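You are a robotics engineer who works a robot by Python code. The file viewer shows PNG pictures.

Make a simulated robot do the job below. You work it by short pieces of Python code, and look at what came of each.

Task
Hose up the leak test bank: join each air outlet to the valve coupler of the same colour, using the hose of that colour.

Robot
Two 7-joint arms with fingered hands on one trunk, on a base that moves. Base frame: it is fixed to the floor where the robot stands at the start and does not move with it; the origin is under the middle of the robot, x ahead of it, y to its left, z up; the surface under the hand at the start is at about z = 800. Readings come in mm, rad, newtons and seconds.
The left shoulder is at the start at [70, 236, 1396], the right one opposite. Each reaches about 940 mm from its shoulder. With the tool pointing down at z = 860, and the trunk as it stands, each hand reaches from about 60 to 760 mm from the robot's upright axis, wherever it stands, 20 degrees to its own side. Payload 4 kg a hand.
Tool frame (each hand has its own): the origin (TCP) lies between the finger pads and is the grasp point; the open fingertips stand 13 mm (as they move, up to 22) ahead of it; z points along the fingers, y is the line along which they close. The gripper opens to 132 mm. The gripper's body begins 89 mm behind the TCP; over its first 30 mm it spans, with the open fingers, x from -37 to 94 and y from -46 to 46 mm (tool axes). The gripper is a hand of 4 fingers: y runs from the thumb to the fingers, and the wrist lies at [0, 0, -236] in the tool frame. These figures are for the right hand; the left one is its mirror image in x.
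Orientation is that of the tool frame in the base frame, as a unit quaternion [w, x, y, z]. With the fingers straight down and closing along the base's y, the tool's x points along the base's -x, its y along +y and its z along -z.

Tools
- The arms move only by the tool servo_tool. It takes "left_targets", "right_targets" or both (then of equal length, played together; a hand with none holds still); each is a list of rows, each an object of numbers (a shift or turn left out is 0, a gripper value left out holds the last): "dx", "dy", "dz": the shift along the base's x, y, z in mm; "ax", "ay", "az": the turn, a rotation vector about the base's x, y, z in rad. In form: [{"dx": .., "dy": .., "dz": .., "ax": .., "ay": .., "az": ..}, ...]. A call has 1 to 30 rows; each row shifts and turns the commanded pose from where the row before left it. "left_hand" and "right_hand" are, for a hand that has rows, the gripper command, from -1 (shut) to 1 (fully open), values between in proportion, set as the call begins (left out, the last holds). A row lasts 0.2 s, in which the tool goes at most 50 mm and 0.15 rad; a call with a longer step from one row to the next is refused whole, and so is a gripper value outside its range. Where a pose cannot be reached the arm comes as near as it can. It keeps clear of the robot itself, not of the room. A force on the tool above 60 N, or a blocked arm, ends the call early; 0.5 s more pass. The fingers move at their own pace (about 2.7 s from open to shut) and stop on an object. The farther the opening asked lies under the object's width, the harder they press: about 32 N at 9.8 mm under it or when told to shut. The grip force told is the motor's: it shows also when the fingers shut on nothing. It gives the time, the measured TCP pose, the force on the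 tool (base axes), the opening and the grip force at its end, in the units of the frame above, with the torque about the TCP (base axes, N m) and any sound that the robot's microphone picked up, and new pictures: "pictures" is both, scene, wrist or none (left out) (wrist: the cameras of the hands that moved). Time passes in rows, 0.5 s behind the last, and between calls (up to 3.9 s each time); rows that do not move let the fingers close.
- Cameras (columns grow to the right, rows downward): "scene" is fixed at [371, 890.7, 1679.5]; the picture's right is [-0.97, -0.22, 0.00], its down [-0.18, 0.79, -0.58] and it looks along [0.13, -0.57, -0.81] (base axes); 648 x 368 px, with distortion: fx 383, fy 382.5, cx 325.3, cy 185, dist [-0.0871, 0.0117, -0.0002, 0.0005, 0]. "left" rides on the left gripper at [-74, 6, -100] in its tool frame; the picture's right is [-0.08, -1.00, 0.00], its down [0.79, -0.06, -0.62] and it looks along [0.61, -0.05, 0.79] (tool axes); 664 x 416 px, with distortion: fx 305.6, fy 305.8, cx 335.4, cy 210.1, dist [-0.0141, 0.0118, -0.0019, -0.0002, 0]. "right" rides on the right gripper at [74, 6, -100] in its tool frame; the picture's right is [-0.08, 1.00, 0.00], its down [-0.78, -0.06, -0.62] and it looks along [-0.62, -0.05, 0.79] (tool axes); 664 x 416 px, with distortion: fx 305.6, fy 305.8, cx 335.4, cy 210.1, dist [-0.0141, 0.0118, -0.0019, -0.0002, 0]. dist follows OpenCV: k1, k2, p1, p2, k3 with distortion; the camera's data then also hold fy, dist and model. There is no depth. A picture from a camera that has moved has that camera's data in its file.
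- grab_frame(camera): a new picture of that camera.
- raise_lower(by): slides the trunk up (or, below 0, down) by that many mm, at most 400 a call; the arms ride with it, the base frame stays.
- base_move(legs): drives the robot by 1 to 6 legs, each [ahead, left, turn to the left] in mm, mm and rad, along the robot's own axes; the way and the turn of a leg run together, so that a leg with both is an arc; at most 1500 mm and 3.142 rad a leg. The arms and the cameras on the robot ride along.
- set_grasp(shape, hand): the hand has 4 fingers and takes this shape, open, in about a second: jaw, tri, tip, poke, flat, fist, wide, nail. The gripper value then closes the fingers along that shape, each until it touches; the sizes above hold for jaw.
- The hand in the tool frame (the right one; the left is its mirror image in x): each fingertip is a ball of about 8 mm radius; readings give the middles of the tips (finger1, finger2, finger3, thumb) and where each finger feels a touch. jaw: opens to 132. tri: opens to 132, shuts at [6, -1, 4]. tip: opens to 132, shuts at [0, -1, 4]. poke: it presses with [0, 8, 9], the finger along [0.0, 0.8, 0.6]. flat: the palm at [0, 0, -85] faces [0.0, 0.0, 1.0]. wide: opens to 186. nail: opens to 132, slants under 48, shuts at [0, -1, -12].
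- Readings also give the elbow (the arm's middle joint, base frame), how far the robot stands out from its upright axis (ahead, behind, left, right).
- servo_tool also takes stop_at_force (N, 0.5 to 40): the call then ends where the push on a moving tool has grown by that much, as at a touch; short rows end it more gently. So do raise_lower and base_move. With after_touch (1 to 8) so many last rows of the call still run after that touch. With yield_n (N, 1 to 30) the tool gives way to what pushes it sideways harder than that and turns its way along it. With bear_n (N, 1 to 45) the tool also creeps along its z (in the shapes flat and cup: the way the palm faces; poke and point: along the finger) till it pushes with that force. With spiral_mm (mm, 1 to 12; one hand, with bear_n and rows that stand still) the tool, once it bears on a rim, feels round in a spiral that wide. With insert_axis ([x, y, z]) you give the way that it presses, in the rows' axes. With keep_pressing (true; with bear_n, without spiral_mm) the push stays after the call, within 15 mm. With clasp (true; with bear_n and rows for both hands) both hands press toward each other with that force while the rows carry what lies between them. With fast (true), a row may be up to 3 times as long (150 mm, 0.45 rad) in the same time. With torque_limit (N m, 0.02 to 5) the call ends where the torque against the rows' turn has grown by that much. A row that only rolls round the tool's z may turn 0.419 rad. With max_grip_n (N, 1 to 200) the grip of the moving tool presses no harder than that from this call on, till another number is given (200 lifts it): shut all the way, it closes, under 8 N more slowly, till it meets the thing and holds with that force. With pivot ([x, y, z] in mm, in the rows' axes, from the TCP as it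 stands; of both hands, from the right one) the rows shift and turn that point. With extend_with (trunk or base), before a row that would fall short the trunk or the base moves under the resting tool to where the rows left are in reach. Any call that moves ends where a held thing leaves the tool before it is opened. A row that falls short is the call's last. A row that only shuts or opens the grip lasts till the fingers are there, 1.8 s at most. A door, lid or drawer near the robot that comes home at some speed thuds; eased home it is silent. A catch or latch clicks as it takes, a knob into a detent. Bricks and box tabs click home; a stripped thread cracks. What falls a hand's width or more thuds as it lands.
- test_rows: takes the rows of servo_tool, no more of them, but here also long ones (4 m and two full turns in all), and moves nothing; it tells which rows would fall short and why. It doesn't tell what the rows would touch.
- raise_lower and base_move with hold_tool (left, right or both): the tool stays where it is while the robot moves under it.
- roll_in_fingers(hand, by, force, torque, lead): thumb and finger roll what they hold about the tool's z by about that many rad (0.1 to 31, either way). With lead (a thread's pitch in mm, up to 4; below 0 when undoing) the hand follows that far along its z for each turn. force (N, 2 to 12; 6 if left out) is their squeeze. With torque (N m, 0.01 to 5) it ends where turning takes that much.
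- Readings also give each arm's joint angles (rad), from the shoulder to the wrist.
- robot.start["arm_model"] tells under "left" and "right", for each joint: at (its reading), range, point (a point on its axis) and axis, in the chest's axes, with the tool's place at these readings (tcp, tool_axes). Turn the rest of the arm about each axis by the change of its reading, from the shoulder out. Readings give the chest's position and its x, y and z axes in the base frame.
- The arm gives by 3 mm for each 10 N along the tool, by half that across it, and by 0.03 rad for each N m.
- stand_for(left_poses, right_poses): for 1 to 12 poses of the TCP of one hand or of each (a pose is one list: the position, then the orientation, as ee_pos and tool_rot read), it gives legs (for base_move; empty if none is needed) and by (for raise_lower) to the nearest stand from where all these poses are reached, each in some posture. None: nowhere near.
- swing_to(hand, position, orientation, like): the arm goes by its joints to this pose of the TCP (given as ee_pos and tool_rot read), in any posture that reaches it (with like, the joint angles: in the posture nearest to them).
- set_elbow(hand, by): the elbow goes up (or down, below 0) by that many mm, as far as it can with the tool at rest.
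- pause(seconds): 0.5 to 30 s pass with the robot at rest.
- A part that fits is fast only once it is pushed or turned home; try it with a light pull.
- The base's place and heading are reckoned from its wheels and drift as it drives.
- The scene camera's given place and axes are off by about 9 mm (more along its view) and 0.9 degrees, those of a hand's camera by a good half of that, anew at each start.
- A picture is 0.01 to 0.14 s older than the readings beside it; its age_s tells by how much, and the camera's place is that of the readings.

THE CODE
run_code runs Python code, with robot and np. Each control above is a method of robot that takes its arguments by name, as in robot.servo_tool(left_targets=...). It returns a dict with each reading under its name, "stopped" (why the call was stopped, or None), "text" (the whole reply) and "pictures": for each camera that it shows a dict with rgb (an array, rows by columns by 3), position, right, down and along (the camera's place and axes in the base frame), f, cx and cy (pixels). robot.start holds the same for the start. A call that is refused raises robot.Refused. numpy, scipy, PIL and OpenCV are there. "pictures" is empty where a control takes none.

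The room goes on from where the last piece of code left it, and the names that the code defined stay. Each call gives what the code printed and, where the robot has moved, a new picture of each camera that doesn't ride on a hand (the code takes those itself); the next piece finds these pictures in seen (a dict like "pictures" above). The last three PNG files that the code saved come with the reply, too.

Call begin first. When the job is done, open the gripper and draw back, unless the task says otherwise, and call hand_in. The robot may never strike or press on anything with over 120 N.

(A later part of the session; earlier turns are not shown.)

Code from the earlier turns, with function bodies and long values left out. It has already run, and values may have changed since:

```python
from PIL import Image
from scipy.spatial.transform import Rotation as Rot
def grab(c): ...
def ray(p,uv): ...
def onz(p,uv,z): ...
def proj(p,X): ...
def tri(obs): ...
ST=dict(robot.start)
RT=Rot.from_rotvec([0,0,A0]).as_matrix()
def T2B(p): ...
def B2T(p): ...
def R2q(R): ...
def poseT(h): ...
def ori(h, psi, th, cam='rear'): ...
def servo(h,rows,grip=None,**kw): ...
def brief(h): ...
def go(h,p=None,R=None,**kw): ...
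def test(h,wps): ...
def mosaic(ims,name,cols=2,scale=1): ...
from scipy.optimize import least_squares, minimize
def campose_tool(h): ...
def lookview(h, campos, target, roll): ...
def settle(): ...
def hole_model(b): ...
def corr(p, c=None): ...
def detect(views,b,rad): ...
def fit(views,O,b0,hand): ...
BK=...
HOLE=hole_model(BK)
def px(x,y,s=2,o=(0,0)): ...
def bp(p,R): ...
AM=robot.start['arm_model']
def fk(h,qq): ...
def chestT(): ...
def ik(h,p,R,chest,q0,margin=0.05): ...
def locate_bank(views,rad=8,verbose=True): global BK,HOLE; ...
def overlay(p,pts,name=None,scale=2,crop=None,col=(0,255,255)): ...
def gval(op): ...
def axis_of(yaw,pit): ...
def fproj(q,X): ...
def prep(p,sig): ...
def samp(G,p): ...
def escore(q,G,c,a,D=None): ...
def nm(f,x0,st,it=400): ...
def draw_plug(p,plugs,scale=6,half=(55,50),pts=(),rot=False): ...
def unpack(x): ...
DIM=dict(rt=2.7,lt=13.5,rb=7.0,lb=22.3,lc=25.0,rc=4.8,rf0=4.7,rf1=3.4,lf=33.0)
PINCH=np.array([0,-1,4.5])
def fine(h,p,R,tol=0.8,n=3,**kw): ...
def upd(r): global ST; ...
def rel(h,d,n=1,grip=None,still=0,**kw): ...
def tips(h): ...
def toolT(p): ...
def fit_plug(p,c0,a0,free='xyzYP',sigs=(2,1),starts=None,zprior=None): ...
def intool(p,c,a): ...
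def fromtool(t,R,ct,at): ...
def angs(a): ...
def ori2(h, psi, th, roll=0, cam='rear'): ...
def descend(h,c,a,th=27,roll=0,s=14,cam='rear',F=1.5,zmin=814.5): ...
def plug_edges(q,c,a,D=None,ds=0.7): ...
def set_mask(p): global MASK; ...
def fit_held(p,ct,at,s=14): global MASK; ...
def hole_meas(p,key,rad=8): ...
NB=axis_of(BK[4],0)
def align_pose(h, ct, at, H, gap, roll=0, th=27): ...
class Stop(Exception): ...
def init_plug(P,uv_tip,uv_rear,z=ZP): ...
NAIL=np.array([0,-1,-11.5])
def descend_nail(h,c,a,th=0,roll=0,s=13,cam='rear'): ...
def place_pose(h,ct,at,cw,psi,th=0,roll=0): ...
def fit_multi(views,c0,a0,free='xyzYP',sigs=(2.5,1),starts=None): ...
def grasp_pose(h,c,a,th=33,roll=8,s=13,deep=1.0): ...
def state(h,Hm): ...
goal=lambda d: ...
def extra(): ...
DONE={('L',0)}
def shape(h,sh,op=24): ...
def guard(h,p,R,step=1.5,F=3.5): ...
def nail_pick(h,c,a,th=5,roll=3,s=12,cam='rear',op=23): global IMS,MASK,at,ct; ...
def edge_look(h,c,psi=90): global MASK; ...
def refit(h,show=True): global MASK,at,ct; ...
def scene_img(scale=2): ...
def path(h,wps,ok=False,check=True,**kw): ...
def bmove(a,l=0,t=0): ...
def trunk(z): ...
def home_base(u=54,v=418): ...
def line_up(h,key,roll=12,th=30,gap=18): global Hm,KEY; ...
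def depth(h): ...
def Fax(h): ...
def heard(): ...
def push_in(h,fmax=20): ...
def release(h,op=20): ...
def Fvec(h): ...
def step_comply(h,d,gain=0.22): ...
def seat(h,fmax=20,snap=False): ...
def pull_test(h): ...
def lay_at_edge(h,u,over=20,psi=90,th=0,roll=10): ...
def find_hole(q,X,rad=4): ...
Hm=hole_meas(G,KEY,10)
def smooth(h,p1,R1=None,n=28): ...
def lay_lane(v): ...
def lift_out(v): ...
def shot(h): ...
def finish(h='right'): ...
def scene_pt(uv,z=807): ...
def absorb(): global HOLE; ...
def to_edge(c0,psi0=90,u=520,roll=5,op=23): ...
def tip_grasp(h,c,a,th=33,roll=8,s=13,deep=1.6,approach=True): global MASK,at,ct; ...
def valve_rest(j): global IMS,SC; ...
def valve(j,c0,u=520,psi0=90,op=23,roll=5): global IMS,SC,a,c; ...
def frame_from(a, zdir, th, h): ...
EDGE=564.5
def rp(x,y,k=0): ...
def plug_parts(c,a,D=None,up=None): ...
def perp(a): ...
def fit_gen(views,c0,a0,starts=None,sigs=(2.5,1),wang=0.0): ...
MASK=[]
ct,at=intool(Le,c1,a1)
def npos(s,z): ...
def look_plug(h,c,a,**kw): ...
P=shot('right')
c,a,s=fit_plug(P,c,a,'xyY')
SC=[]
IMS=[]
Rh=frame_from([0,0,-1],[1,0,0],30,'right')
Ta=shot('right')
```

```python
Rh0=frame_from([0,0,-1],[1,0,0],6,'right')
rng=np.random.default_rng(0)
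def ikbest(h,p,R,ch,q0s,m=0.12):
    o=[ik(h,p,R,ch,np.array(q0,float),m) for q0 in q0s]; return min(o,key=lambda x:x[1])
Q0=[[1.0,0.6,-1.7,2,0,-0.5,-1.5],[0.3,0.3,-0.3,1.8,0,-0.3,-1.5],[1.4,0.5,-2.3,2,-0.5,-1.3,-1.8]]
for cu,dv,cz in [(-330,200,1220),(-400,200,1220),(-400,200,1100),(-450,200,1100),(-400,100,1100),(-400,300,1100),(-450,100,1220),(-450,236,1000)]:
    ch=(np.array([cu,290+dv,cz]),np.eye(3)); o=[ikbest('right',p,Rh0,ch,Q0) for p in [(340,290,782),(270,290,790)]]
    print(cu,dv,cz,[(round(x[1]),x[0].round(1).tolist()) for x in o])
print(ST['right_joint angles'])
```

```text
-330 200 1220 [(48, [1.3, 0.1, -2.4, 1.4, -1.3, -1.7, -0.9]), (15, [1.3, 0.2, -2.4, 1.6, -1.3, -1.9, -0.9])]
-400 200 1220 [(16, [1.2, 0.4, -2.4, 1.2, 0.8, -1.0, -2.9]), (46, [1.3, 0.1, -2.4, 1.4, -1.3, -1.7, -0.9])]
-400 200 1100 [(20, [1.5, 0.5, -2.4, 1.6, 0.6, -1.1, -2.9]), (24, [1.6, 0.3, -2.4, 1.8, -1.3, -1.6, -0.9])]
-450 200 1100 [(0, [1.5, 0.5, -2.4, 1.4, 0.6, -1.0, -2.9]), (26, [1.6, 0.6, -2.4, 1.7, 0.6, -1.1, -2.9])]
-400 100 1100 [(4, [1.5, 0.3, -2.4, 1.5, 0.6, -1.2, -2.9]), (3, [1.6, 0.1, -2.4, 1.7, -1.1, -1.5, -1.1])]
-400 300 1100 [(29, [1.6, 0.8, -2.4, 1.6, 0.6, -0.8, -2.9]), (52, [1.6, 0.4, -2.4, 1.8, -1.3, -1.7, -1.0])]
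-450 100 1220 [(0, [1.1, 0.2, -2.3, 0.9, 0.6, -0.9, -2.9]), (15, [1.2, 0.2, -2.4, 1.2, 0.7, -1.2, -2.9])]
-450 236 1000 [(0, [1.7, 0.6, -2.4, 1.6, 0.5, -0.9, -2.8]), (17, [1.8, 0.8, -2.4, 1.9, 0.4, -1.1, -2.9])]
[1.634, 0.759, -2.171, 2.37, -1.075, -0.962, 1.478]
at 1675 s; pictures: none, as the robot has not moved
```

```python
rg=np.array(AM['right']['range'])
def margin(q): return np.min(np.minimum(q-rg[:,0],rg[:,1]-q))
def ikall(p,R,ch,n=14):
    out=[]
    for i in range(n):
        q0=rng.uniform(rg[:,0]+.3,rg[:,1]-.3); q0[3]=1.6; q0[0]=rng.uniform(-0.3,1.8); q0[1]=rng.uniform(0,1.2)
        q,e=ik('right',p,R,ch,q0,0.15)
        if e<1.5: out.append(q)
    return out
for cu,dv,cz in [(-300,236,1150),(-350,236,1220)]:
    ch=(np.array([cu,290+dv,cz]),np.eye(3))
    for q in sorted(ikall((340,290,782),Rh0,ch),key=lambda q:-margin(q))[:6]:
        print(cu,cz,q.round(1),round(margin(q),2),'elbow',ch[0]+fk('right',q)[2][3])
```

```text
-300 1150 [ 0.   0.6 -0.6  1.8  0.6 -0.3  2. ] 0.72 elbow [-197.3  119.6  846.9]
-300 1150 [-0.1  0.4 -0.4  1.8  0.4 -0.3  1.9] 0.7 elbow [-224.4  160.8  825.6]
-300 1150 [ 0.2  0.7 -1.   1.8  0.8 -0.4  2.2] 0.67 elbow [-154.7   81.1  880.8]
-300 1150 [-0.1  0.3 -0.3  1.8  0.3 -0.2  1.8] 0.67 elbow [-242.5  205.   811.5]
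-300 1150 [ 0.2  0.7 -1.   1.8  0.8 -0.4  2.2] 0.65 elbow [-149.1   77.7  885.2]
-300 1150 [ 0.3  0.8 -1.1  1.8  0.9 -0.4  2.2] 0.59 elbow [-133.3   69.2  897.9]
-350 1220 [ 0.3  0.5 -0.9  1.4  0.7 -0.2  2.2] 0.77 elbow [-183.   136.   922.9]
-350 1220 [ 0.1  0.3 -0.4  1.4  0.4 -0.1  1.9] 0.7 elbow [-230.2  200.3  886.9]
-350 1220 [ 0.3  0.6 -1.   1.4  0.7 -0.2  2.3] 0.69 elbow [-166.   123.4  936.2]
-350 1220 [ 0.   0.1 -0.1  1.5  0.1 -0.   1.7] 0.48 elbow [-247.4  263.6  874.1]
-350 1220 [ 0.6  0.6 -1.5  1.4  0.9 -0.4  2.6] 0.45 elbow [-113.5  103.8  978. ]
-350 1220 [ 0.  -0.1  0.1  1.5 -0.1 -0.   1.5] 0.31 elbow [-247.5  315.1  874.3]
at 1675 s; pictures: none, as the robot has not moved
```

```python
shape('right','nail',70)
go('right',(290,330,840),ori('right',-35,15),quiet=True); Tb=shot('right')
go('right',(285,190,840),ori('right',30,15),quiet=True); Tc=shot('right')
mosaic([overlay(T,[],None,2.2,(130,60,540,300))[::-1,::-1] for T in (Tb,Tc)],'a.png',2,1)
```

```text
at 1684 s; pictures: scene, a.png
```

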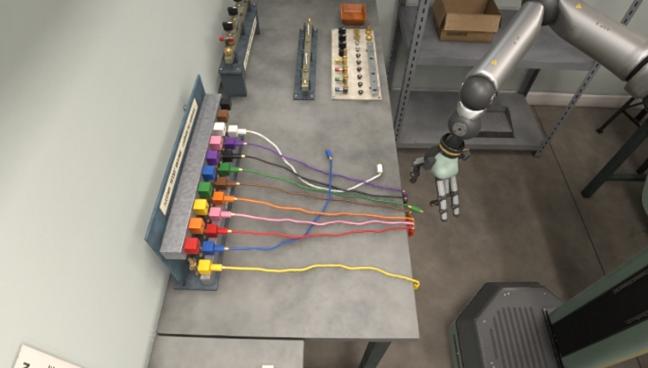

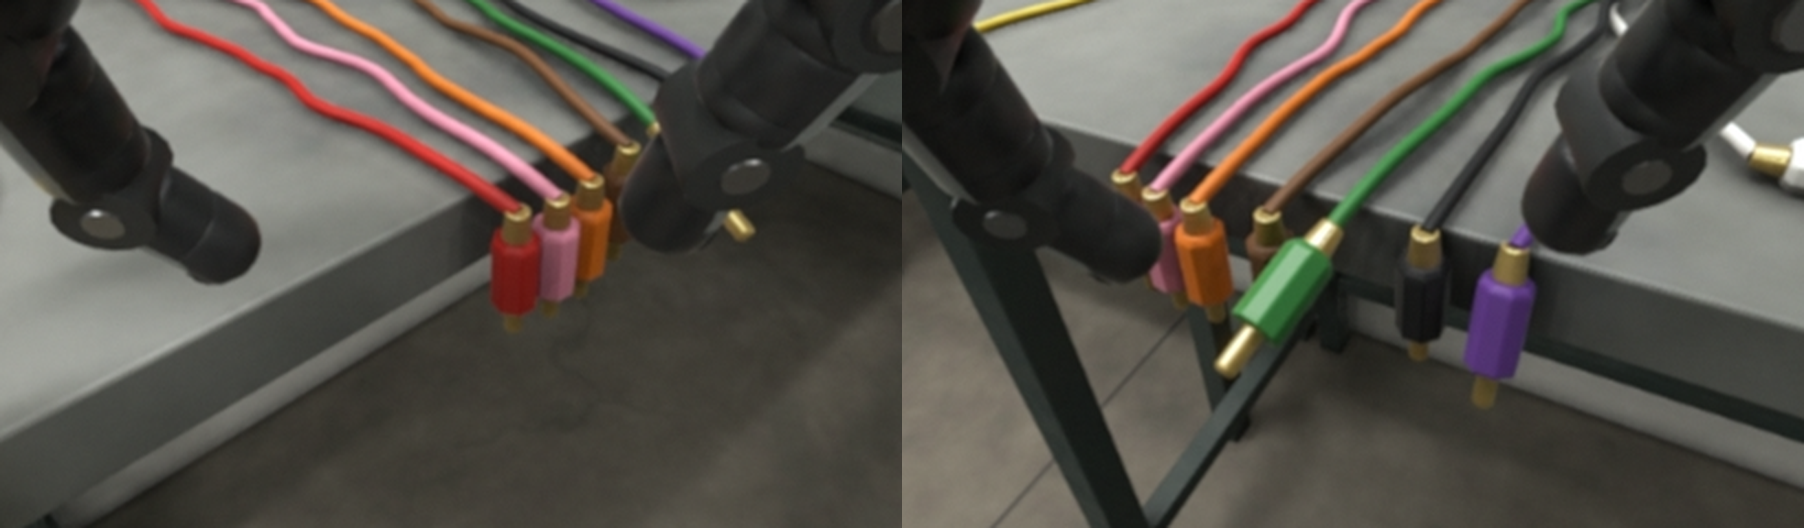

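```python
def rr(x,y,s,crop,k=0):
    w=int((crop[2]-crop[0])*s);h=int((crop[3]-crop[1])*s); return px(w-1-(x-w*k),h-1-y,s,crop[:2])
qa,qb,qc=corr(Ta),corr(Tb),corr(Tc); C2=(130,60,540,300); C1=(0,0,664,416)
TL={}
for n,obs in dict(red=[(qb,rr(517,210,2.2,C2)),(qc,rr(1126,176,2.2,C2,1))],pink=[(qa,rr(616,416,2,C1)),(qb,rr(558,200,2.2,C2)),(qc,rr(1157,194,2.2,C2,1))],orange=[(qa,rr(653,414,2,C1)),(qb,rr(592,181,2.2,C2)),(qc,rr(1196,204,2.2,C2,1))],brown=[(qb,rr(628,147,2.2,C2)),(qc,rr(1268,212,2.2,C2,1))],green=[(qb,rr(657,128,2.2,C2)),(qc,rr(1330,226,2.2,C2,1))],greentip=[(qa,rr(760,487,2,C1)),(qb,rr(746,234,2.2,C2)),(qc,rr(1225,372,2.2,C2,1))],blacktip=[(qa,rr(817,499,2,C1)),(qc,rr(1419,357,2.2,C2,1))],purpletip=[(qa,rr(881,499,2,C1)),(qc,rr(1483,405,2.2,C2,1))]).items():
    X,e=tri(obs); TL[n]=X; print(n,X,np.abs(e).max())
for q,uv in [(qb,rr(0,440,2.2,C2)),(qb,rr(460,190,2.2,C2)),(qc,rr(1400,222,2.2,C2,1)),(qc,rr(1803,330,2.2,C2,1)),(qa,rr(230,432,2,C1)),(qa,rr(1300,365,2,C1))]: print('edge',onz(q,uv,800))
o,v=ray(qa,rr(210,545,2,C1)); print('yellow tip',[o+v*(u-o[0])/v[0] for u in (325,)])
```

```text
red [318.9 282.1 799.7] 0.5
pink [316.  268.4 799.2] 1.5
orange [315.8 254.3 799.4] 1.1
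brown [320.1 232.2 799.6] 0.5
green [322.4 214.  798.5] 0.9
greentip [279.9 222.2 783.1] 1.8
blacktip [325.1 187.5 755.4] 0.7
purpletip [314.5 164.8 758.6] 1.1
edge [333.6 411.4 800. ]
edge [337.1 288.  800. ]
edge [330.9 196.5 800. ]
edge [331.8 100.  800. ]
edge [329.3 416.8 800. ]
edge [328.  -14.5 800. ]
yellow tip [array([325. , 433. , 755.1])]
at 1684 s; pictures: none, as the robot has not moved
```

```python
def swing(h,p,R,like):
    q,e=ik(h,p,R,chestT(),np.array(like,float),0.15); print('swing to',q.round(1),round(e,1))
    if e>2: raise Stop('no ik')
    r=upd(robot.swing_to(hand=h,position=[float(x) for x in T2B(p)],orientation=[float(x) for x in R2q(RT@R)],like=[float(x) for x in q]))
    print(brief(h),'elbow',B2T(ST[h+'_elbow']))
    if r['stopped']: raise Stop(r['stopped'])
def hang_R(th=30,yaw=10): return Rot.from_rotvec([0,0,np.radians(-yaw)]).as_matrix()@frame_from([0,0,-1],[1,0,0],th,'right')
print(hang_R().round(2).tolist())
go('right',(270,300,990),ori('right',0,30),quiet=True)
home_base(-330,540)
shape('right','tip',24)
swing('right',np.array([200,430,950.]),hang_R(),[0.3,0.5,-0.7,1.8,0.6,-0.6,2.0])
go('right',(265,440,830),hang_R(),step=20); Ya=shot('right'); Image.fromarray(overlay(Ya,[],None,1.5)).save('a.png')
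```

```text
[[0.49, -0.17, 0.85], [-0.09, -0.98, -0.15], [0.87, 0.0, -0.5]]
swing to [-0.1 -0.3 -0.7  2.3  1.3 -0.7  0.6] 9.5
Traceback (most recent call last):
  File "code101", line 13, in <module>
    swing('right',np.array([200,430,950.]),hang_R(),[0.3,0.5,-0.7,1.8,0.6,-0.6,2.0])
    ~~~~~^^^^^^^^^^^^^^^^^^^^^^^^^^^^^^^^^^^^^^^^^^^^^^^^^^^^^^^^^^^^^^^^^^^^^^^^^^^
  File "code101", line 4, in swing
    if e>2: raise Stop('no ik')
            ^^^^^^^^^^^^^^^^^^^
Stop: no ik
at 1694 s; pictures: scene
```

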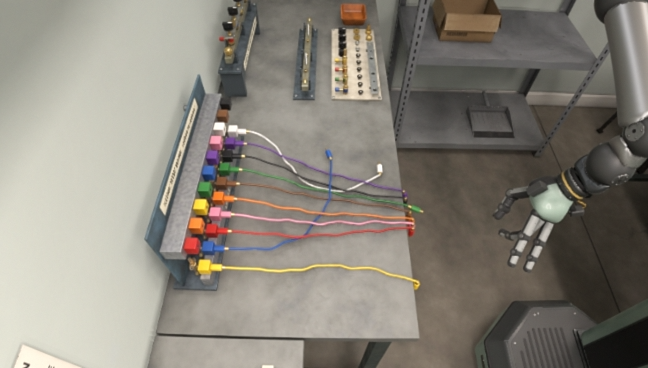

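```python
def ikm(p,R,ch,q0):
    # IK that prefers joint margins
    cp,cR=ch; pl=cR.T@(np.array(p)-cp); Rl=cR.T@R; mid=rg.mean(1); half=(rg[:,1]-rg[:,0])/2
    def f(qq):
        a,B,_=fk('right',qq); return np.r_[(a-pl),200*Rot.from_matrix(B@Rl.T).as_rotvec(),2.0*((qq-mid)/half)**4]
    s=least_squares(f,np.array(q0,float),bounds=(rg[:,0],rg[:,1]),max_nfev=60); return s.x,np.linalg.norm(s.fun[:6])
for th in (30,20):
  for cu,dv,cz in [(-330,110,1220),(-330,236,1220),(-330,330,1220),(-280,236,1220),(-380,236,1220),(-330,236,1300)]:
    ch=(np.array([cu,430+dv,cz]),np.eye(3)); o=[ikm(p,hang_R(th),ch,[0.2,0.5,-0.5,1.6,0.6,-0.6,2.0]) for p in [(320,430,782),(250,430,830),(370,430,900)]]
    print(th,cu,dv,cz,[(round(e),round(margin(q),2)) for q,e in o],o[0][0].round(1))
```

```text
30 -330 110 1220 [(0, np.float64(0.56)), (0, np.float64(0.4)), (0, np.float64(0.54))] [ 0.3  0.2 -0.9  1.6  0.9 -0.8  1.7]
30 -330 236 1220 [(0, np.float64(0.67)), (0, np.float64(0.47)), (0, np.float64(0.66))] [ 0.1  0.3 -0.4  1.7  0.5 -0.8  1.8]
30 -330 330 1220 [(0, np.float64(0.73)), (0, np.float64(0.46)), (0, np.float64(0.63))] [-0.   0.3 -0.2  1.7  0.2 -0.7  1.9]
30 -280 236 1220 [(0, np.float64(0.64)), (0, np.float64(0.35)), (0, np.float64(0.53))] [-0.1  0.3 -0.5  1.9  0.6 -0.8  1.7]
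30 -380 236 1220 [(0, np.float64(0.63)), (0, np.float64(0.61)), (0, np.float64(0.62))] [ 0.2  0.2 -0.4  1.6  0.4 -0.7  1.8]
30 -330 236 1300 [(0, np.float64(0.62)), (0, np.float64(0.67)), (0, np.float64(0.64))] [ 0.1  0.2 -0.4  1.5  0.4 -0.5  1.9]
20 -330 110 1220 [(0, np.float64(0.53)), (0, np.float64(0.47)), (0, np.float64(0.49))] [ 0.2  0.1 -0.8  1.5  0.9 -0.5  1.7]
20 -330 236 1220 [(0, np.float64(0.68)), (0, np.float64(0.52)), (0, np.float64(0.7))] [ 0.   0.3 -0.5  1.7  0.6 -0.5  1.8]
20 -330 330 1220 [(0, np.float64(0.67)), (0, np.float64(0.51)), (0, np.float64(0.67))] [-0.1  0.3 -0.1  1.7  0.2 -0.4  1.8]
20 -280 236 1220 [(0, np.float64(0.7)), (0, np.float64(0.41)), (0, np.float64(0.55))] [-0.1  0.3 -0.5  1.8  0.6 -0.5  1.8]
20 -380 236 1220 [(0, np.float64(0.64)), (0, np.float64(0.65)), (0, np.float64(0.65))] [ 0.2  0.2 -0.5  1.5  0.5 -0.5  1.8]
20 -330 236 1300 [(0, np.float64(0.61)), (0, np.float64(0.71)), (0, np.float64(0.66))] [ 0.   0.2 -0.5  1.4  0.5 -0.3  1.9]
at 1694 s; pictures: none, as the robot has not moved
```

```python
def swing(h,p,R,like):
    q,e=ikm(p,R,chestT(),like); print('swing to',q.round(1),round(e,1),round(margin(q),2))
    if e>2: raise Stop('no ik')
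    r=upd(robot.swing_to(hand=h,position=[float(x) for x in T2B(p)],orientation=[float(x) for x in R2q(RT@R)],like=[float(x) for x in q]))
    print(brief(h),'elbow',B2T(ST[h+'_elbow']))
    if r['stopped']: raise Stop(r['stopped'])
QDOWN=[0.2,0.4,-0.5,1.7,0.5,-0.7,1.8]
home_base(-385,610)
swing('right',np.array([170,430,880.]),hang_R(),QDOWN)
go('right',(265,440,830),hang_R(),step=20); Ya=shot('right'); Image.fromarray(overlay(Ya,[],None,1.5)).save('a.png')
```

```text
swing to [-0.1  0.  -0.5  2.2  1.1 -0.9  1.1] 0.0 0.35
right p=[169.3 429.2 879.2] F=[0.5 0.3 0. ] open=23.3 gf=0.1 q=[-0.08, 0.04, -0.54, 2.18, 1.04, -0.85, 1.05] stop=None elbow [-322.3  375.2  871.1]
right p=[264.9 440.3 830.8] F=[ 0.5 -0.3  0.4] open=23.3 gf=0.1 q=[0.09, -0.0, -0.42, 1.81, 0.72, -0.79, 1.36] stop=None err=0.8 0.002
at 1703 s; pictures: scene, a.png
```

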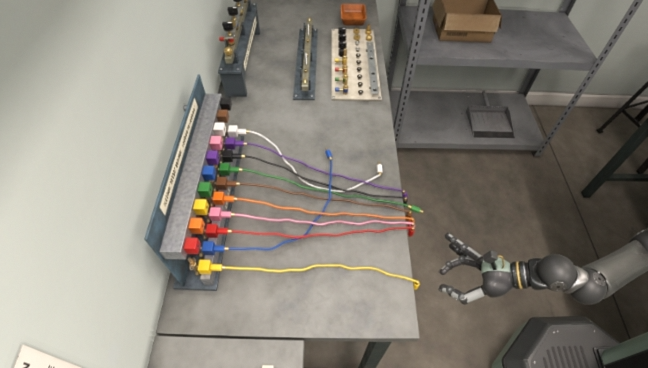

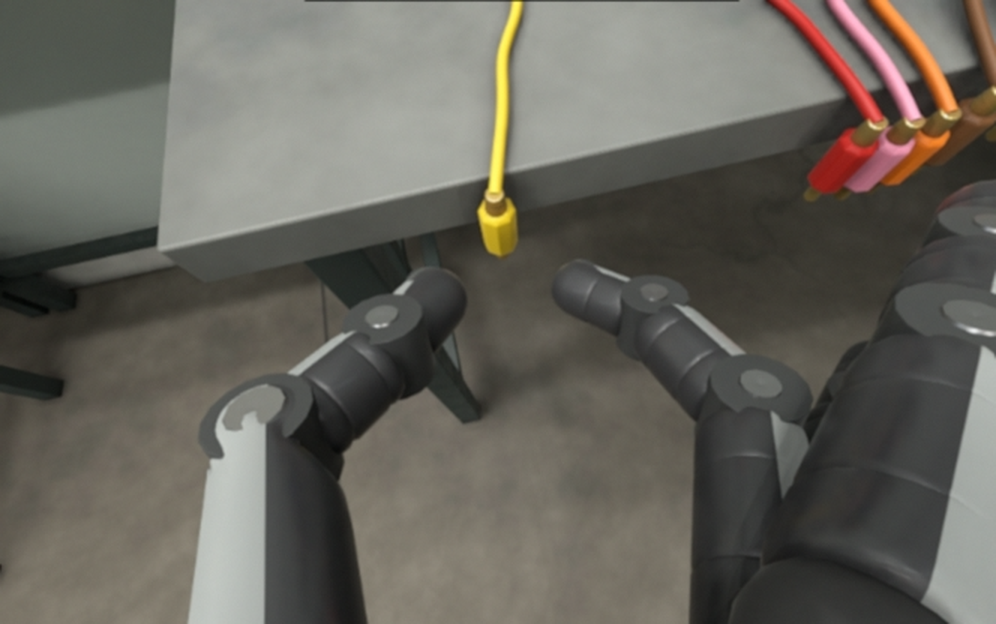

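```python
go('right',(275,455,790),hang_R(5,25),step=20,quiet=True); Yb=shot('right')
def hang_fit(views,fer,tilts=(0,20,40)):
    best=None
    for tl in tilts:
        a=np.array([-np.sin(np.radians(tl)),0,-np.cos(np.radians(tl))])
        r=fit_gen(views,np.array(fer,float)+a*33,a,[[0,0,0,0,0],[4,0,0,0,0],[-4,0,0,0,0]])
        if best is None or r[2]>best[2]: best=r
    c,a,s=best; print('hang',c,a.round(2).tolist(),round(s,2),'ferrule end',c-33*a,'pinch',c-13*a); return c,a,s
fer=onz(corr(Ya),px(496,195,1.5),800); print(fer)
c,a,s=hang_fit([Ya,Yb],fer)
mosaic([draw_plug(Y,[(c,a)],4) for Y in (Ya,Yb)],'a.png',2,1)
```

```text
[323.1 433.5 800. ]
hang [323.4 434.3 766.7] [-0.02, 0.01, -1.0] 4.13 ferrule end [324.2 434.1 799.7] pinch [323.7 434.2 779.7]
at 1705 s; pictures: scene, a.png
```

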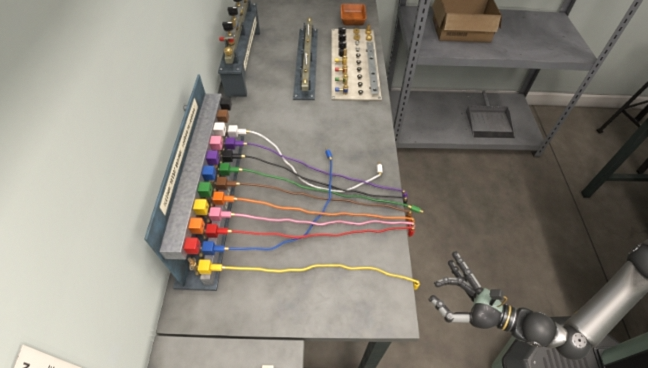

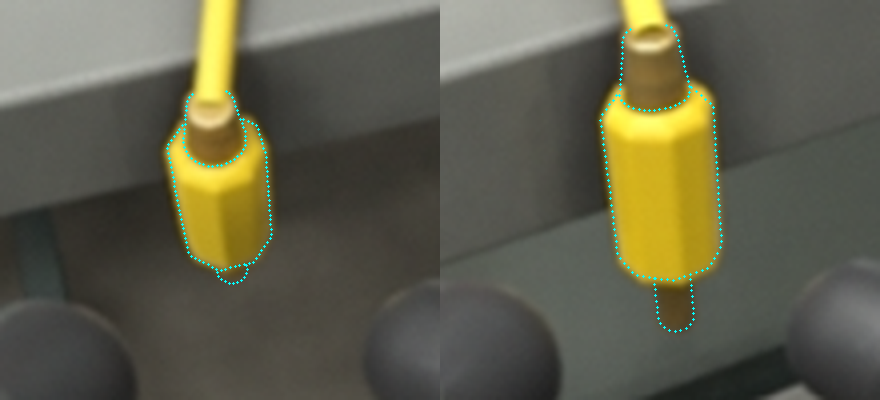

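```python
def fit_held(p,ct,at,s=14):
    global MASK
    set_mask(p); q=corr(p); t,R=toolT(p); c0,a0=fromtool(t,R,ct,at); m0=c0-s*a0
    d=m0-q['position'];d/=np.linalg.norm(d); e1=R[:,1]-d*(d@R[:,1]);e1/=np.linalg.norm(e1);e2=np.cross(d,e1)
    b1=R[:,1]-a0*(a0@R[:,1]); b1/=np.linalg.norm(b1); b2=np.cross(a0,b1)
    def un(x):
        a=a0+np.radians(x[3])*b1+np.radians(x[4])*b2; a/=np.linalg.norm(a); return m0+x[0]*d+x[1]*e1+x[2]*e2+s*a,a
    Gs=[prep(p,1.8),prep(p,0.9)]; res=[]
    for s0 in ([0,0,0,0,0],[0,1.5,0,0,0],[0,-1.5,0,0,0],[0,0,0,0,6],[0,0,0,0,-6],[0,0,0,6,0],[0,0,0,-6,0],[0,0,0,0,13]):
        x=np.array(s0,float)
        for G in Gs:
            r=nm(lambda x:-escore(q,G,*un(x))+0.03*(x[0]/1.5)**2,x,[1,.8,.8,2.5,2.5],250); x=r.x
        res.append((r.fun,x))
    res.sort(key=lambda r:r[0]); c,a=un(res[0][1])
    return c,a,-res[0][0],res[0][1]
def set_mask(p):
    global MASK
    q=corr(p); t,R=toolT(p); h=p['hand']; ft=np.array(ST[h+'_fingertips']); MASK=[]
    for tip,d in zip((ft[1],ft[3]),((0,14,-17),(0,-10,-19)) if ST[h+'_shape']=='tip' else ((0,20,-8),(0,-20,-8))):
        tip=np.array([0,tip[1],tip[2]]); uv=fproj(q,np.array([t+R@tip,t+R@(tip+d)])); MASK.append((uv[0],uv[1],8.0*q['f']/np.linalg.norm(t+R@tip-q['position'])+1.5))
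def hang_approach(c,a,R,s,ctr,op):
    global ct,at,MASK
    h='right'; p=c-s*a-R@ctr; zd=R[:,2]-a*(a@R[:,2]); zd/=np.linalg.norm(zd)
    go(h,p-zd*40,R,step=15,quiet=True); fine(h,p-zd*22,R,tol=1.0,step=8)
    for i in range(3):
        r=guard(h,p,R,step=2,F=3.5)
        if np.linalg.norm(poseT(h)[0]-p)<1.2: break
    G1=shot(h); ct,at=intool(G1,c,a); c1,a1,sc,x=fit_held(G1,ct,at); MASK=[]; ct,at=intool(G1,c1,a1)
    print('short',(p-poseT(h)[0]),'pre-grasp off',ct-s*at-ctr,round(sc,2),x,tips(h)); IMS.append(draw_plug(G1,[(c1,a1)],3,half=(75,60)))
    return c1,a1
shape('right','nail',23)
IMS=[]; Rn=hang_R(6,5); c1,a1=hang_approach(c,a,Rn,14,NAIL,23); mosaic(IMS,'a.png',1,1.2)
```

```text
short [-0.5 -0.  -0.4] pre-grasp off [ 0.6  0.9 -0.9] 4.07 [-1.   0.8 -0.5  0.3 -1.1] tips [0.1, 19.5, -10.0] [-0.4, -20.0, -12.4] touch None
at 1716 s; pictures: scene, a.png
```

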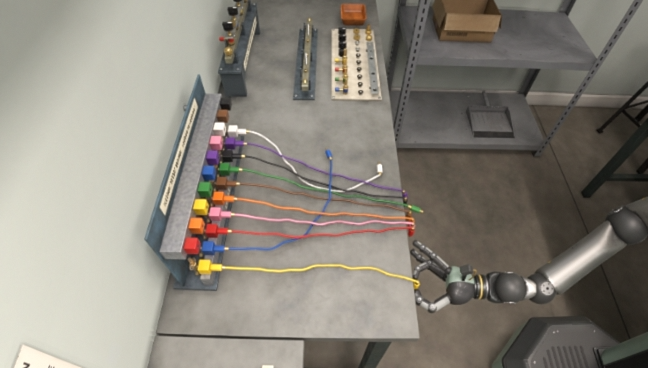

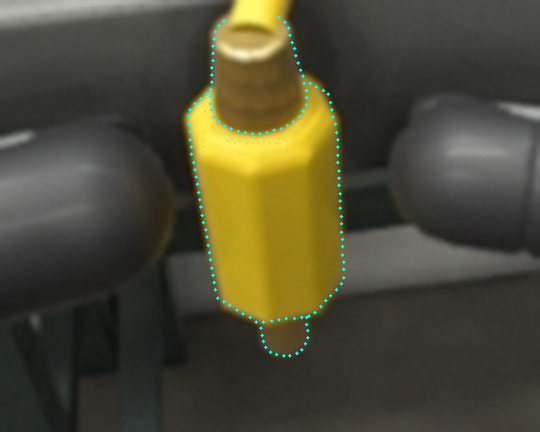

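```python
def pivot_to(h,pt_tool,pw,R,**kw): return go(h,np.array(pw,float)-R@pt_tool,R,**kw)
servo('right',[{}]*6,gval(5),max_grip_n=6); print(brief('right')[:75],tips('right'))
t,R=poseT('right'); pw=t+R@NAIL
pivot_to('right',NAIL,pw+[-6,0,3],hang_R(6,16),step=2,astep=0.05,stop_at_force=6)
servo('right',[{}]*4,-1,max_grip_n=25); print(brief('right')[:75],tips('right'))
pivot_to('right',NAIL,pw+[-6,0,45],hang_R(15,16),step=5,astep=0.05,stop_at_force=5)
path('right',[(np.array([345,430,880.]),hang_R(25,10)),(np.array([390,425,950.]),hang_R(30,0))],step=12,stop_at_force=6)
IMS=[]; G,c2,a2=refit('right'); IMS.append(scene_img(1.4)); mosaic(IMS,'a.png',2,1)
```

```text
right p=[334.2 432.  780.4] F=[-3.3 -1.4  0.5] open=10.3 gf=6.3 q=[0.24, 0. tips [-0.3, 12.4, -10.3] [0.2, -15.8, -12.4] touch [[20.0, 85.8, 5.3], [-0.6, 5.6, -12.0], None, [-0.3, -9.0, -11.8]]
right p=[329.5 430.  783.4] F=[ 0.3 -0.4 -0.4] open=10.3 gf=5.8 q=[0.25, 0.05, -0.62, 1.22, 0.82, -0.13, 1.83] stop=None err=1.9 0.011
right p=[329.3 429.7 783.1] F=[ 0.2 -0.1 -0.6] open=8.2 gf=24.7 q=[0.25, 0. tips [0.9, 10.5, -12.5] [-0.1, -14.2, -14.5] touch [None, [-0.1, 6.3, -12.1], None, [-0.5, -7.7, -13.2]]
right p=[327.1 429.9 824.1] F=[-0.1 -0.1 -0.9] open=8.2 gf=25.1 q=[0.25, 0.08, -0.6, 1.46, 0.82, -0.45, 1.67] stop=None err=0.5 0.006
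right p=[390.2 425.3 951.4] F=[-0.3 -0.1 -0.1] open=8.2 gf=25.0 q=[0.46, 0.04, -0.22, 1.64, 0.16, -1.05, 1.64] stop=None err=1.4 0.008
held [372.5 426.8 944.3] [-178.4  -65.4] 3.84 [ 0.5 -1.4  1.9  0.8  0.4] in tool [ -2.1  -1.5 -13.1] tilt 5.1
at 1730 s; pictures: scene, a.png
```

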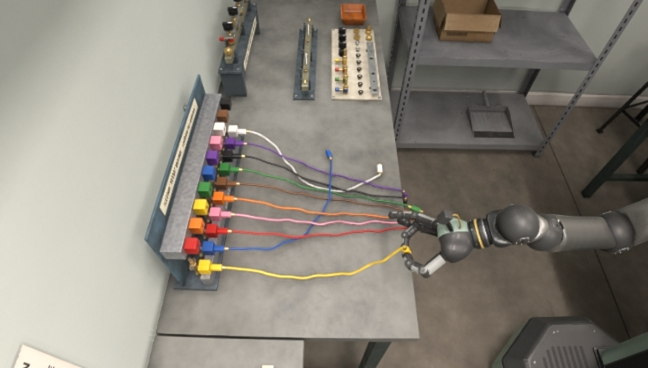

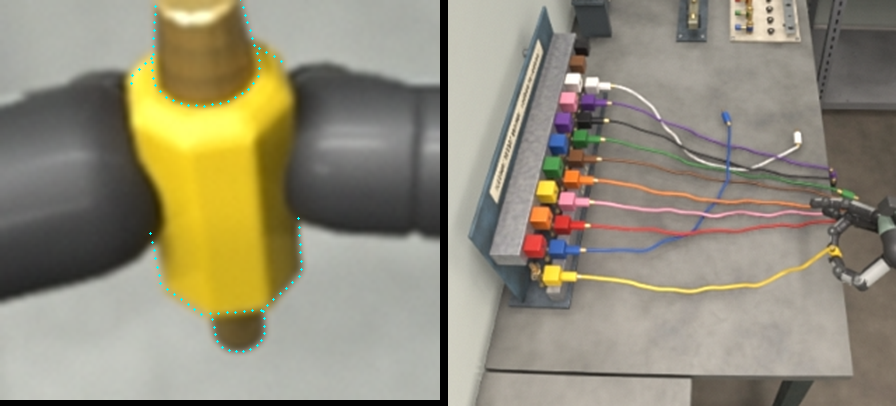

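```python
def rollz(R,deg): return R@Rot.from_rotvec([0,0,np.radians(deg)]).as_matrix()
def hose_img(): return overlay(grab('scene'),[],None,1.6,(130,60,450,340))
def turn_over(v_u,th_end=30,base_v=418):
    h='right'; t,R=poseT(h)
    go(h,(t[0]+15,t[1],1010),hang_R(35,0),step=15,quiet=True)
    cp,_=chestT(); dv=0.5*(base_v-cp[1]); bmove(190,dv); t,R=poseT(h); print(brief(h))
    path(h,[(t+[0,0,10],rollz(R,-90)),(t+[10,0,20],rollz(R,-179))],astep=0.1); print('elbow',B2T(ST['right_elbow'])); SC.append(hose_img())
    go(h,(t[0],0.5*(t[1]+v_u),1030),ori2(h,0,th_end,10),astep=0.1,step=20); print('elbow',B2T(ST['right_elbow']))
SC=[]; turn_over(HOLE['U',7][1],25); SC.append(hose_img()); mosaic(SC,'b.png',2,1); print(chestT()[0])
```

```text
right p=[ 594.4  326.9 1009.7] F=[ 0.5 -0.5  0. ] open=8.2 gf=25.3 q=[0.63, 0.01, -0.18, 1.61, 0.14, -1.28, 1.61] stop=None
right p=[ 604.6  326.4 1028.4] F=[-0.   0.4 -1. ] open=8.2 gf=24.5 q=[1.07, 0.51, -0.75, 1.48, -0.93, -0.99, 0.08] stop=None err=1.4 0.008
elbow [ 154.6  122.3 1087.4]
right p=[ 596.   328.1 1030.1] F=[ 0.3 -1.  -0.4] open=8.1 gf=24.9 q=[1.51, 0.31, -0.88, 0.75, -1.47, -0.55, 0.29] stop=None err=1.7 0.011
elbow [ 210.2  191.1 1213.1]
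[-194.3  511.  1213.7]
at 1743 s; pictures: scene, b.png
```

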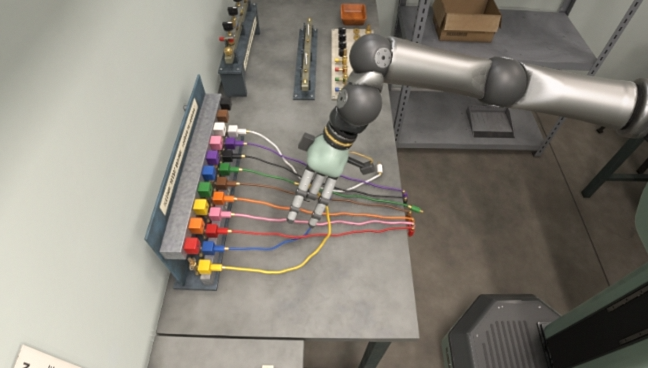

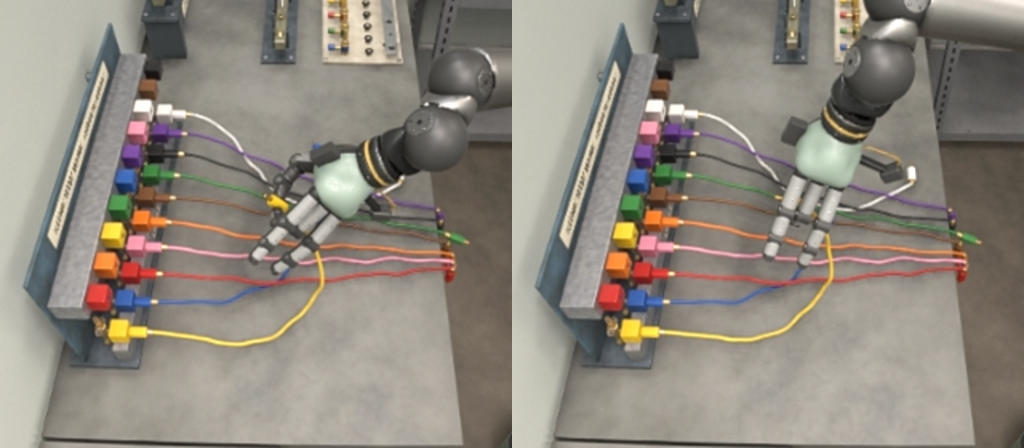

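```python
def base_hold(u,v):
    cp,cR=chestT(); d=cR.T@np.array([u-cp[0],v-cp[1],0]); hd=np.arctan2(cR[1,0],cR[0,0])
    r=upd(robot.base_move(legs=[[float(d[0]),float(d[1]),float(-hd if abs(hd)>0.012 else 0)]],hold_tool='right')); print(r['stopped'],chestT()[0],brief('right'))
base_hold(-30,440); home_base(54,418)
print(brief('right'),B2T(ST['right_elbow']))
r=upd(robot.set_elbow(hand='right',by=120)); print(brief('right'),B2T(ST['right_elbow']))
p,R=align_pose('right',ct,at,HOLE['U',7],18,roll=35,th=6); print(p); print(test('right',[(p+[-40,0,0],R),(p+[34,0,0],R)]))
```

```text
None [ -29.6  442.6 1221.5] right p=[ 594.8  331.8 1030.6] F=[ 0.1 -1.4 -0.4] open=8.1 gf=25.4 q=[1.65, 0.59, -1.37, 1.74, -1.46, -0.23, 1.16] stop=None
right p=[ 680.1  306.9 1029.7] F=[-0.5 -0.2  0.3] open=8.1 gf=24.9 q=[1.65, 0.59, -1.37, 1.75, -1.46, -0.23, 1.16] stop=None [ 422.1   10.7 1252.9]
right p=[ 680.6  306.8 1029.3] F=[ 0.4 -0.1 -0.2] open=8.2 gf=25.1 q=[2.1, 0.55, -2.02, 1.82, -1.01, 0.03, 1.32] stop=None [ 393.3   19.5 1367.8]
[766.  339.7 960.4]
every row is in reach
right fingertips at the last pose, as now bent (base frame): [[673.0, 564.0, 1002.0], [706.0, 504.0, 977.0], [717.0, 576.0, 1013.0], [710.0, 483.0, 965.0]]
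at 1751 s; pictures: scene
```

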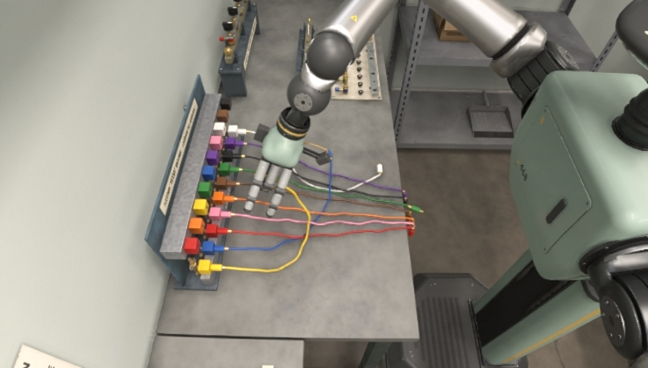

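```python
def locate_upper(views,rad=14):
    global BK,HOLE
    b=BK.copy(); Q=[corr(p) for p in views]
    for rd in (rad,3):
        H=hole_model(b); O=[]
        for i,q in enumerate(Q):
            for j in range(10):
                if ('U',j) in DONE: continue
                f=find_hole(q,H['U',j],rd)
                if f is not None and f[1]>14: O.append((i,('U',j),f[0]))
        if len(O)<2: print('few holes',len(O)); return
        def mk(x):
            bb=BK.copy(); bb[0]+=x[0]+x[3]*1e-3*215;bb[1]+=x[1];bb[2]+=x[2];bb[3]+=x[2];bb[4]+=x[3]*1e-3; return bb
        def res(x):
            H=hole_model(mk(x)); return np.r_[np.ravel([proj(Q[i],H[k])-uv for i,k,uv in O]),x[0]/5,x[2]/1.5,x[3]/4]
        s=least_squares(res,np.zeros(4),loss='soft_l1'); b=mk(s.x)
    print('bank shift',s.x,'n',len(O),'rms',s.fun[:-3].std().round(2)); BK=b; HOLE=hole_model(b)
def up_line(j,roll,th):
    h='right'; key=('U',j); Va=shot(h)
    p,R=align_pose(h,ct,at,HOLE[key],18,roll=roll,th=th); go(h,p+[-55,0,25],R,step=15,astep=0.1,quiet=True); Vb=shot(h)
    locate_upper([Va,Vb]); refit(h,False); line_up(h,key,roll=roll,th=th)
IMS=[]
try: up_line(7,35,6)
finally: IMS.append(overlay(shot('right'),[],None,0.96)); mosaic(IMS,'a.png',2,1)
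```

```text
bank shift [ 4.   4.5 -0.8  4.6] n 6 rms 0.7
held [722.9 330.5 997.3] [-1.3  0.3] 3.08 [-1.1  1.4 -0.5 -0.2  0.7] in tool [ -1.1  -0.1 -13.6] tilt 4.4
held [758.7 334.8 975.6] [-0.2 -0.7] 3.32 [-0.6 -1.7 -0.7 -0.  -1. ] in tool [ -0.2  -1.8 -13.6] tilt 5.5
held [783.7 334.8 969.9] [-0.5 -0.2] 3.04 [-0.8  0.3  0.4 -0.  -0. ] in tool [  0.1  -1.5 -14.4] tilt 5.5
hole [814.8 333.7 968.7] model [814.8 334.8 969.6] tool tilt 35.2
at 1758 s; pictures: scene, a.png
```

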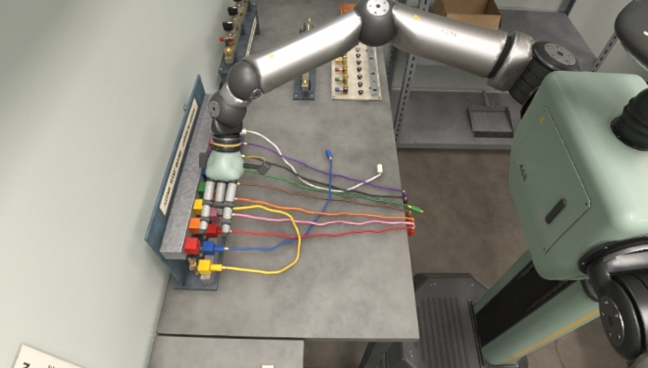

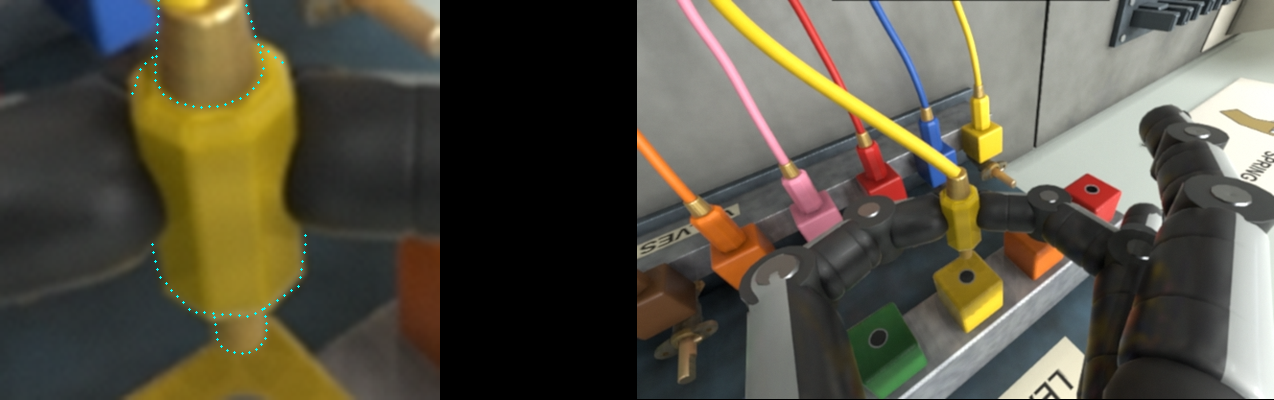

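```python
def finish(h='right'):
    push_in(h); print(ST.get(h+'_touch')); release(h,24 if ST[h+'_shape']=='nail' else 20); return overlay(shot(h),[],None,1.5,(200,40,470,270))
im=finish(); absorb(); go('right',(660,300,1080),ori2('right',0,15,10),quiet=True); Image.fromarray(im).save('a.png')
```

```text
depth -3.8 side [-0.9 -0.8] F=[-0.1  0.  -0.3] open 8.0 gf 24.8 stop=None []
spiral depth 6.3 side [-1.2  2.9] F=[-5.4 -0.4  0. ] open 8.1 gf 25.4 stop=stopped in row 3 ( [] ['the right tool went since the first touch: [8.6, 3.1, 0.9]', 'stopped in row 3 (right hand): it sank and bears again, or is held from two sides; the commanded pose is now the measured one']
push 6.3:6,-1,0 6.5:9,-1,1 6.8:11,-1,1 7.1:14,-0,1 8.2:18,-0,2 8.4:20,-1,2 11.7:14,-1,2SNAP 11.9:16,-1,2
pull -4.3 N, moved -1.5 depth 10.4
[None, [0.4, 6.2, -11.9], None, [0.0, -8.2, -13.1]]
released 24.7 tips [0.2, 20.7, -11.8] [-0.1, -21.9, -11.8] touch None None
at 1784 s; pictures: scene, a.png
```

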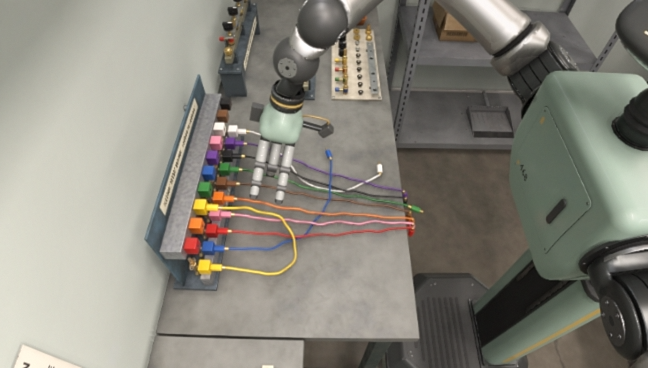

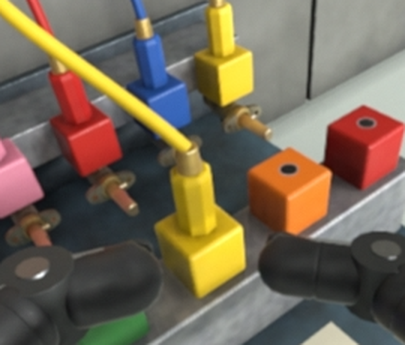

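```python
def push_in(h,fmax=24):
    snap=False; t,R=poseT(h); goal=lambda d: Hm+NB*d-R@(ct+at*DIM['lt'])
    fine(h,goal(-4.5),R,tol=0.6,step=4,stop_at_force=5,ok=True); print(state(h,Hm))
    r=servo(h,[{}]*3,bear_n=11,spiral_mm=3,insert_axis=[float(v) for v in T2B(NB)]); snap|=bool(heard())
    print('spiral',state(h,Hm)[:70],extra()[:1])
    if depth(h)<1.5: raise Stop('not in')
    return seat(h,fmax,snap)
def to_front(v,sh='tip',op=22):
    t,R=poseT('right'); go('right',(590,min(max(t[1],200),330),1060),ori('right',0,35),quiet=True)
    home_base(-385,v+190); shape('right',sh,op)
    swing('right',np.array([180,v,920.]),hang_R(),QDOWN)
def hang_views(v):
    go('right',(268,v+6,828),hang_R(),step=20,quiet=True); Ya=shot('right')
    go('right',(272,v+22,790),hang_R(5,25),step=20,quiet=True); Yb=shot('right'); return Ya,Yb
to_front(285); Ya,Yb=hang_views(285)
c,a,s=hang_fit([Ya,Yb],TL['red']+[2,3,0],(0,))
mosaic([draw_plug(Y,[(c,a)],3,half=(90,60)) for Y in (Ya,Yb)],'a.png',2,1)
```

```text
swing to [-0.  -0.  -0.5  2.2  1.1 -0.9  0.8] 0.0 0.3
right p=[180.2 284.9 920.1] F=[0.2 0.1 0.1] open=22.1 gf=0.2 q=[1.41, 0.73, -2.27, 2.22, 1.13, -1.52, 2.61] stop=None elbow [ -51.8   19.3 1164. ]
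hang [317.2 283.9 765.7] [-0.02, 0.01, -1.0] 3.51 ferrule end [317.8 283.6 798.7] pinch [317.4 283.8 778.7]
at 1802 s; pictures: scene, a.png
```

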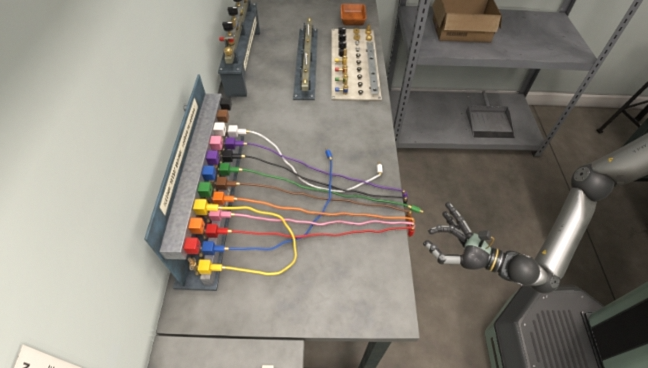

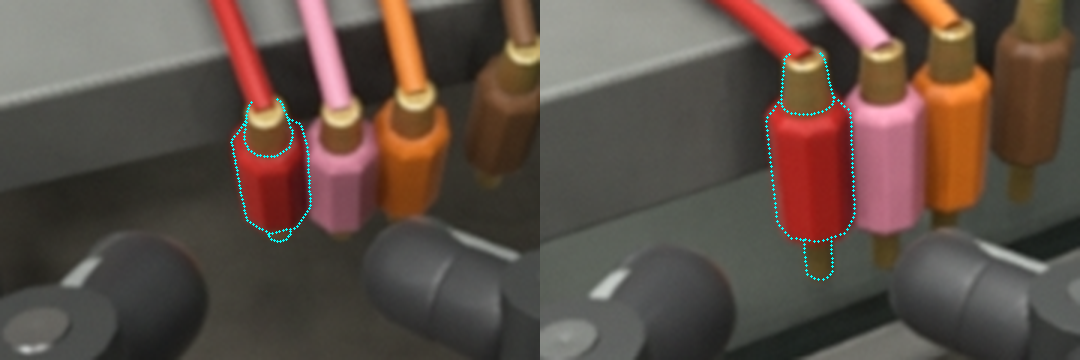

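```python
print(brief('right'))
upd(robot.set_elbow(hand='right',by=-200)); print(brief('right'),B2T(ST['right_elbow']))
CT=PINCH-[0,0,1.8]
def wedge_approach(c,a,R,s=13,shift=11):
    global ct,at,MASK
    h='right'; p=c-s*a-R@CT
    go(h,p+[-35,shift,0],R,step=15,quiet=True); fine(h,p+[-16,shift,0],R,tol=1.0,step=6)
    for d in ([-10,shift,0],[-4,2,0],[0,0,0]): r=guard(h,p+d,R,step=1.5,F=4)
    G1=shot(h); ct,at=intool(G1,c,a); c1,a1,sc,x=fit_held(G1,ct,at); MASK=[]; ct,at=intool(G1,c1,a1)
    print('short',(p-poseT(h)[0]),'pre-grasp off',ct-s*at-CT,round(sc,2),x,tips(h)); IMS.append(draw_plug(G1,[(c1,a1)],3,half=(100,65)))
    return c1,a1
IMS=[]; Rg=hang_R(30,10); c1,a1=wedge_approach(c,a,Rg); mosaic(IMS,'a.png',1,1.2)
```

```text
right p=[270.5 307.8 789. ] F=[-0.7  0.4 -0.2] open=22.1 gf=0.1 q=[0.5, 0.16, -1.37, 1.12, 1.46, -0.63, 2.06] stop=None
right p=[270.6 308.1 789.3] F=[-1.3 -0.5 -0.5] open=22.1 gf=0.1 q=[0.28, 0.04, -0.92, 1.19, 1.25, -0.26, 1.87] stop=None [-202.   243.9  887.1]
short [ 1.2 -0.3 -2.1] pre-grasp off [0.7 1.1 3.2] 3.49 [-0.3  1.1 -2.1  0.6 -0.7] tips [0.3, 18.4, 5.1] [-0.1, -20.3, 3.9] touch None
at 1812 s; pictures: scene, a.png
```

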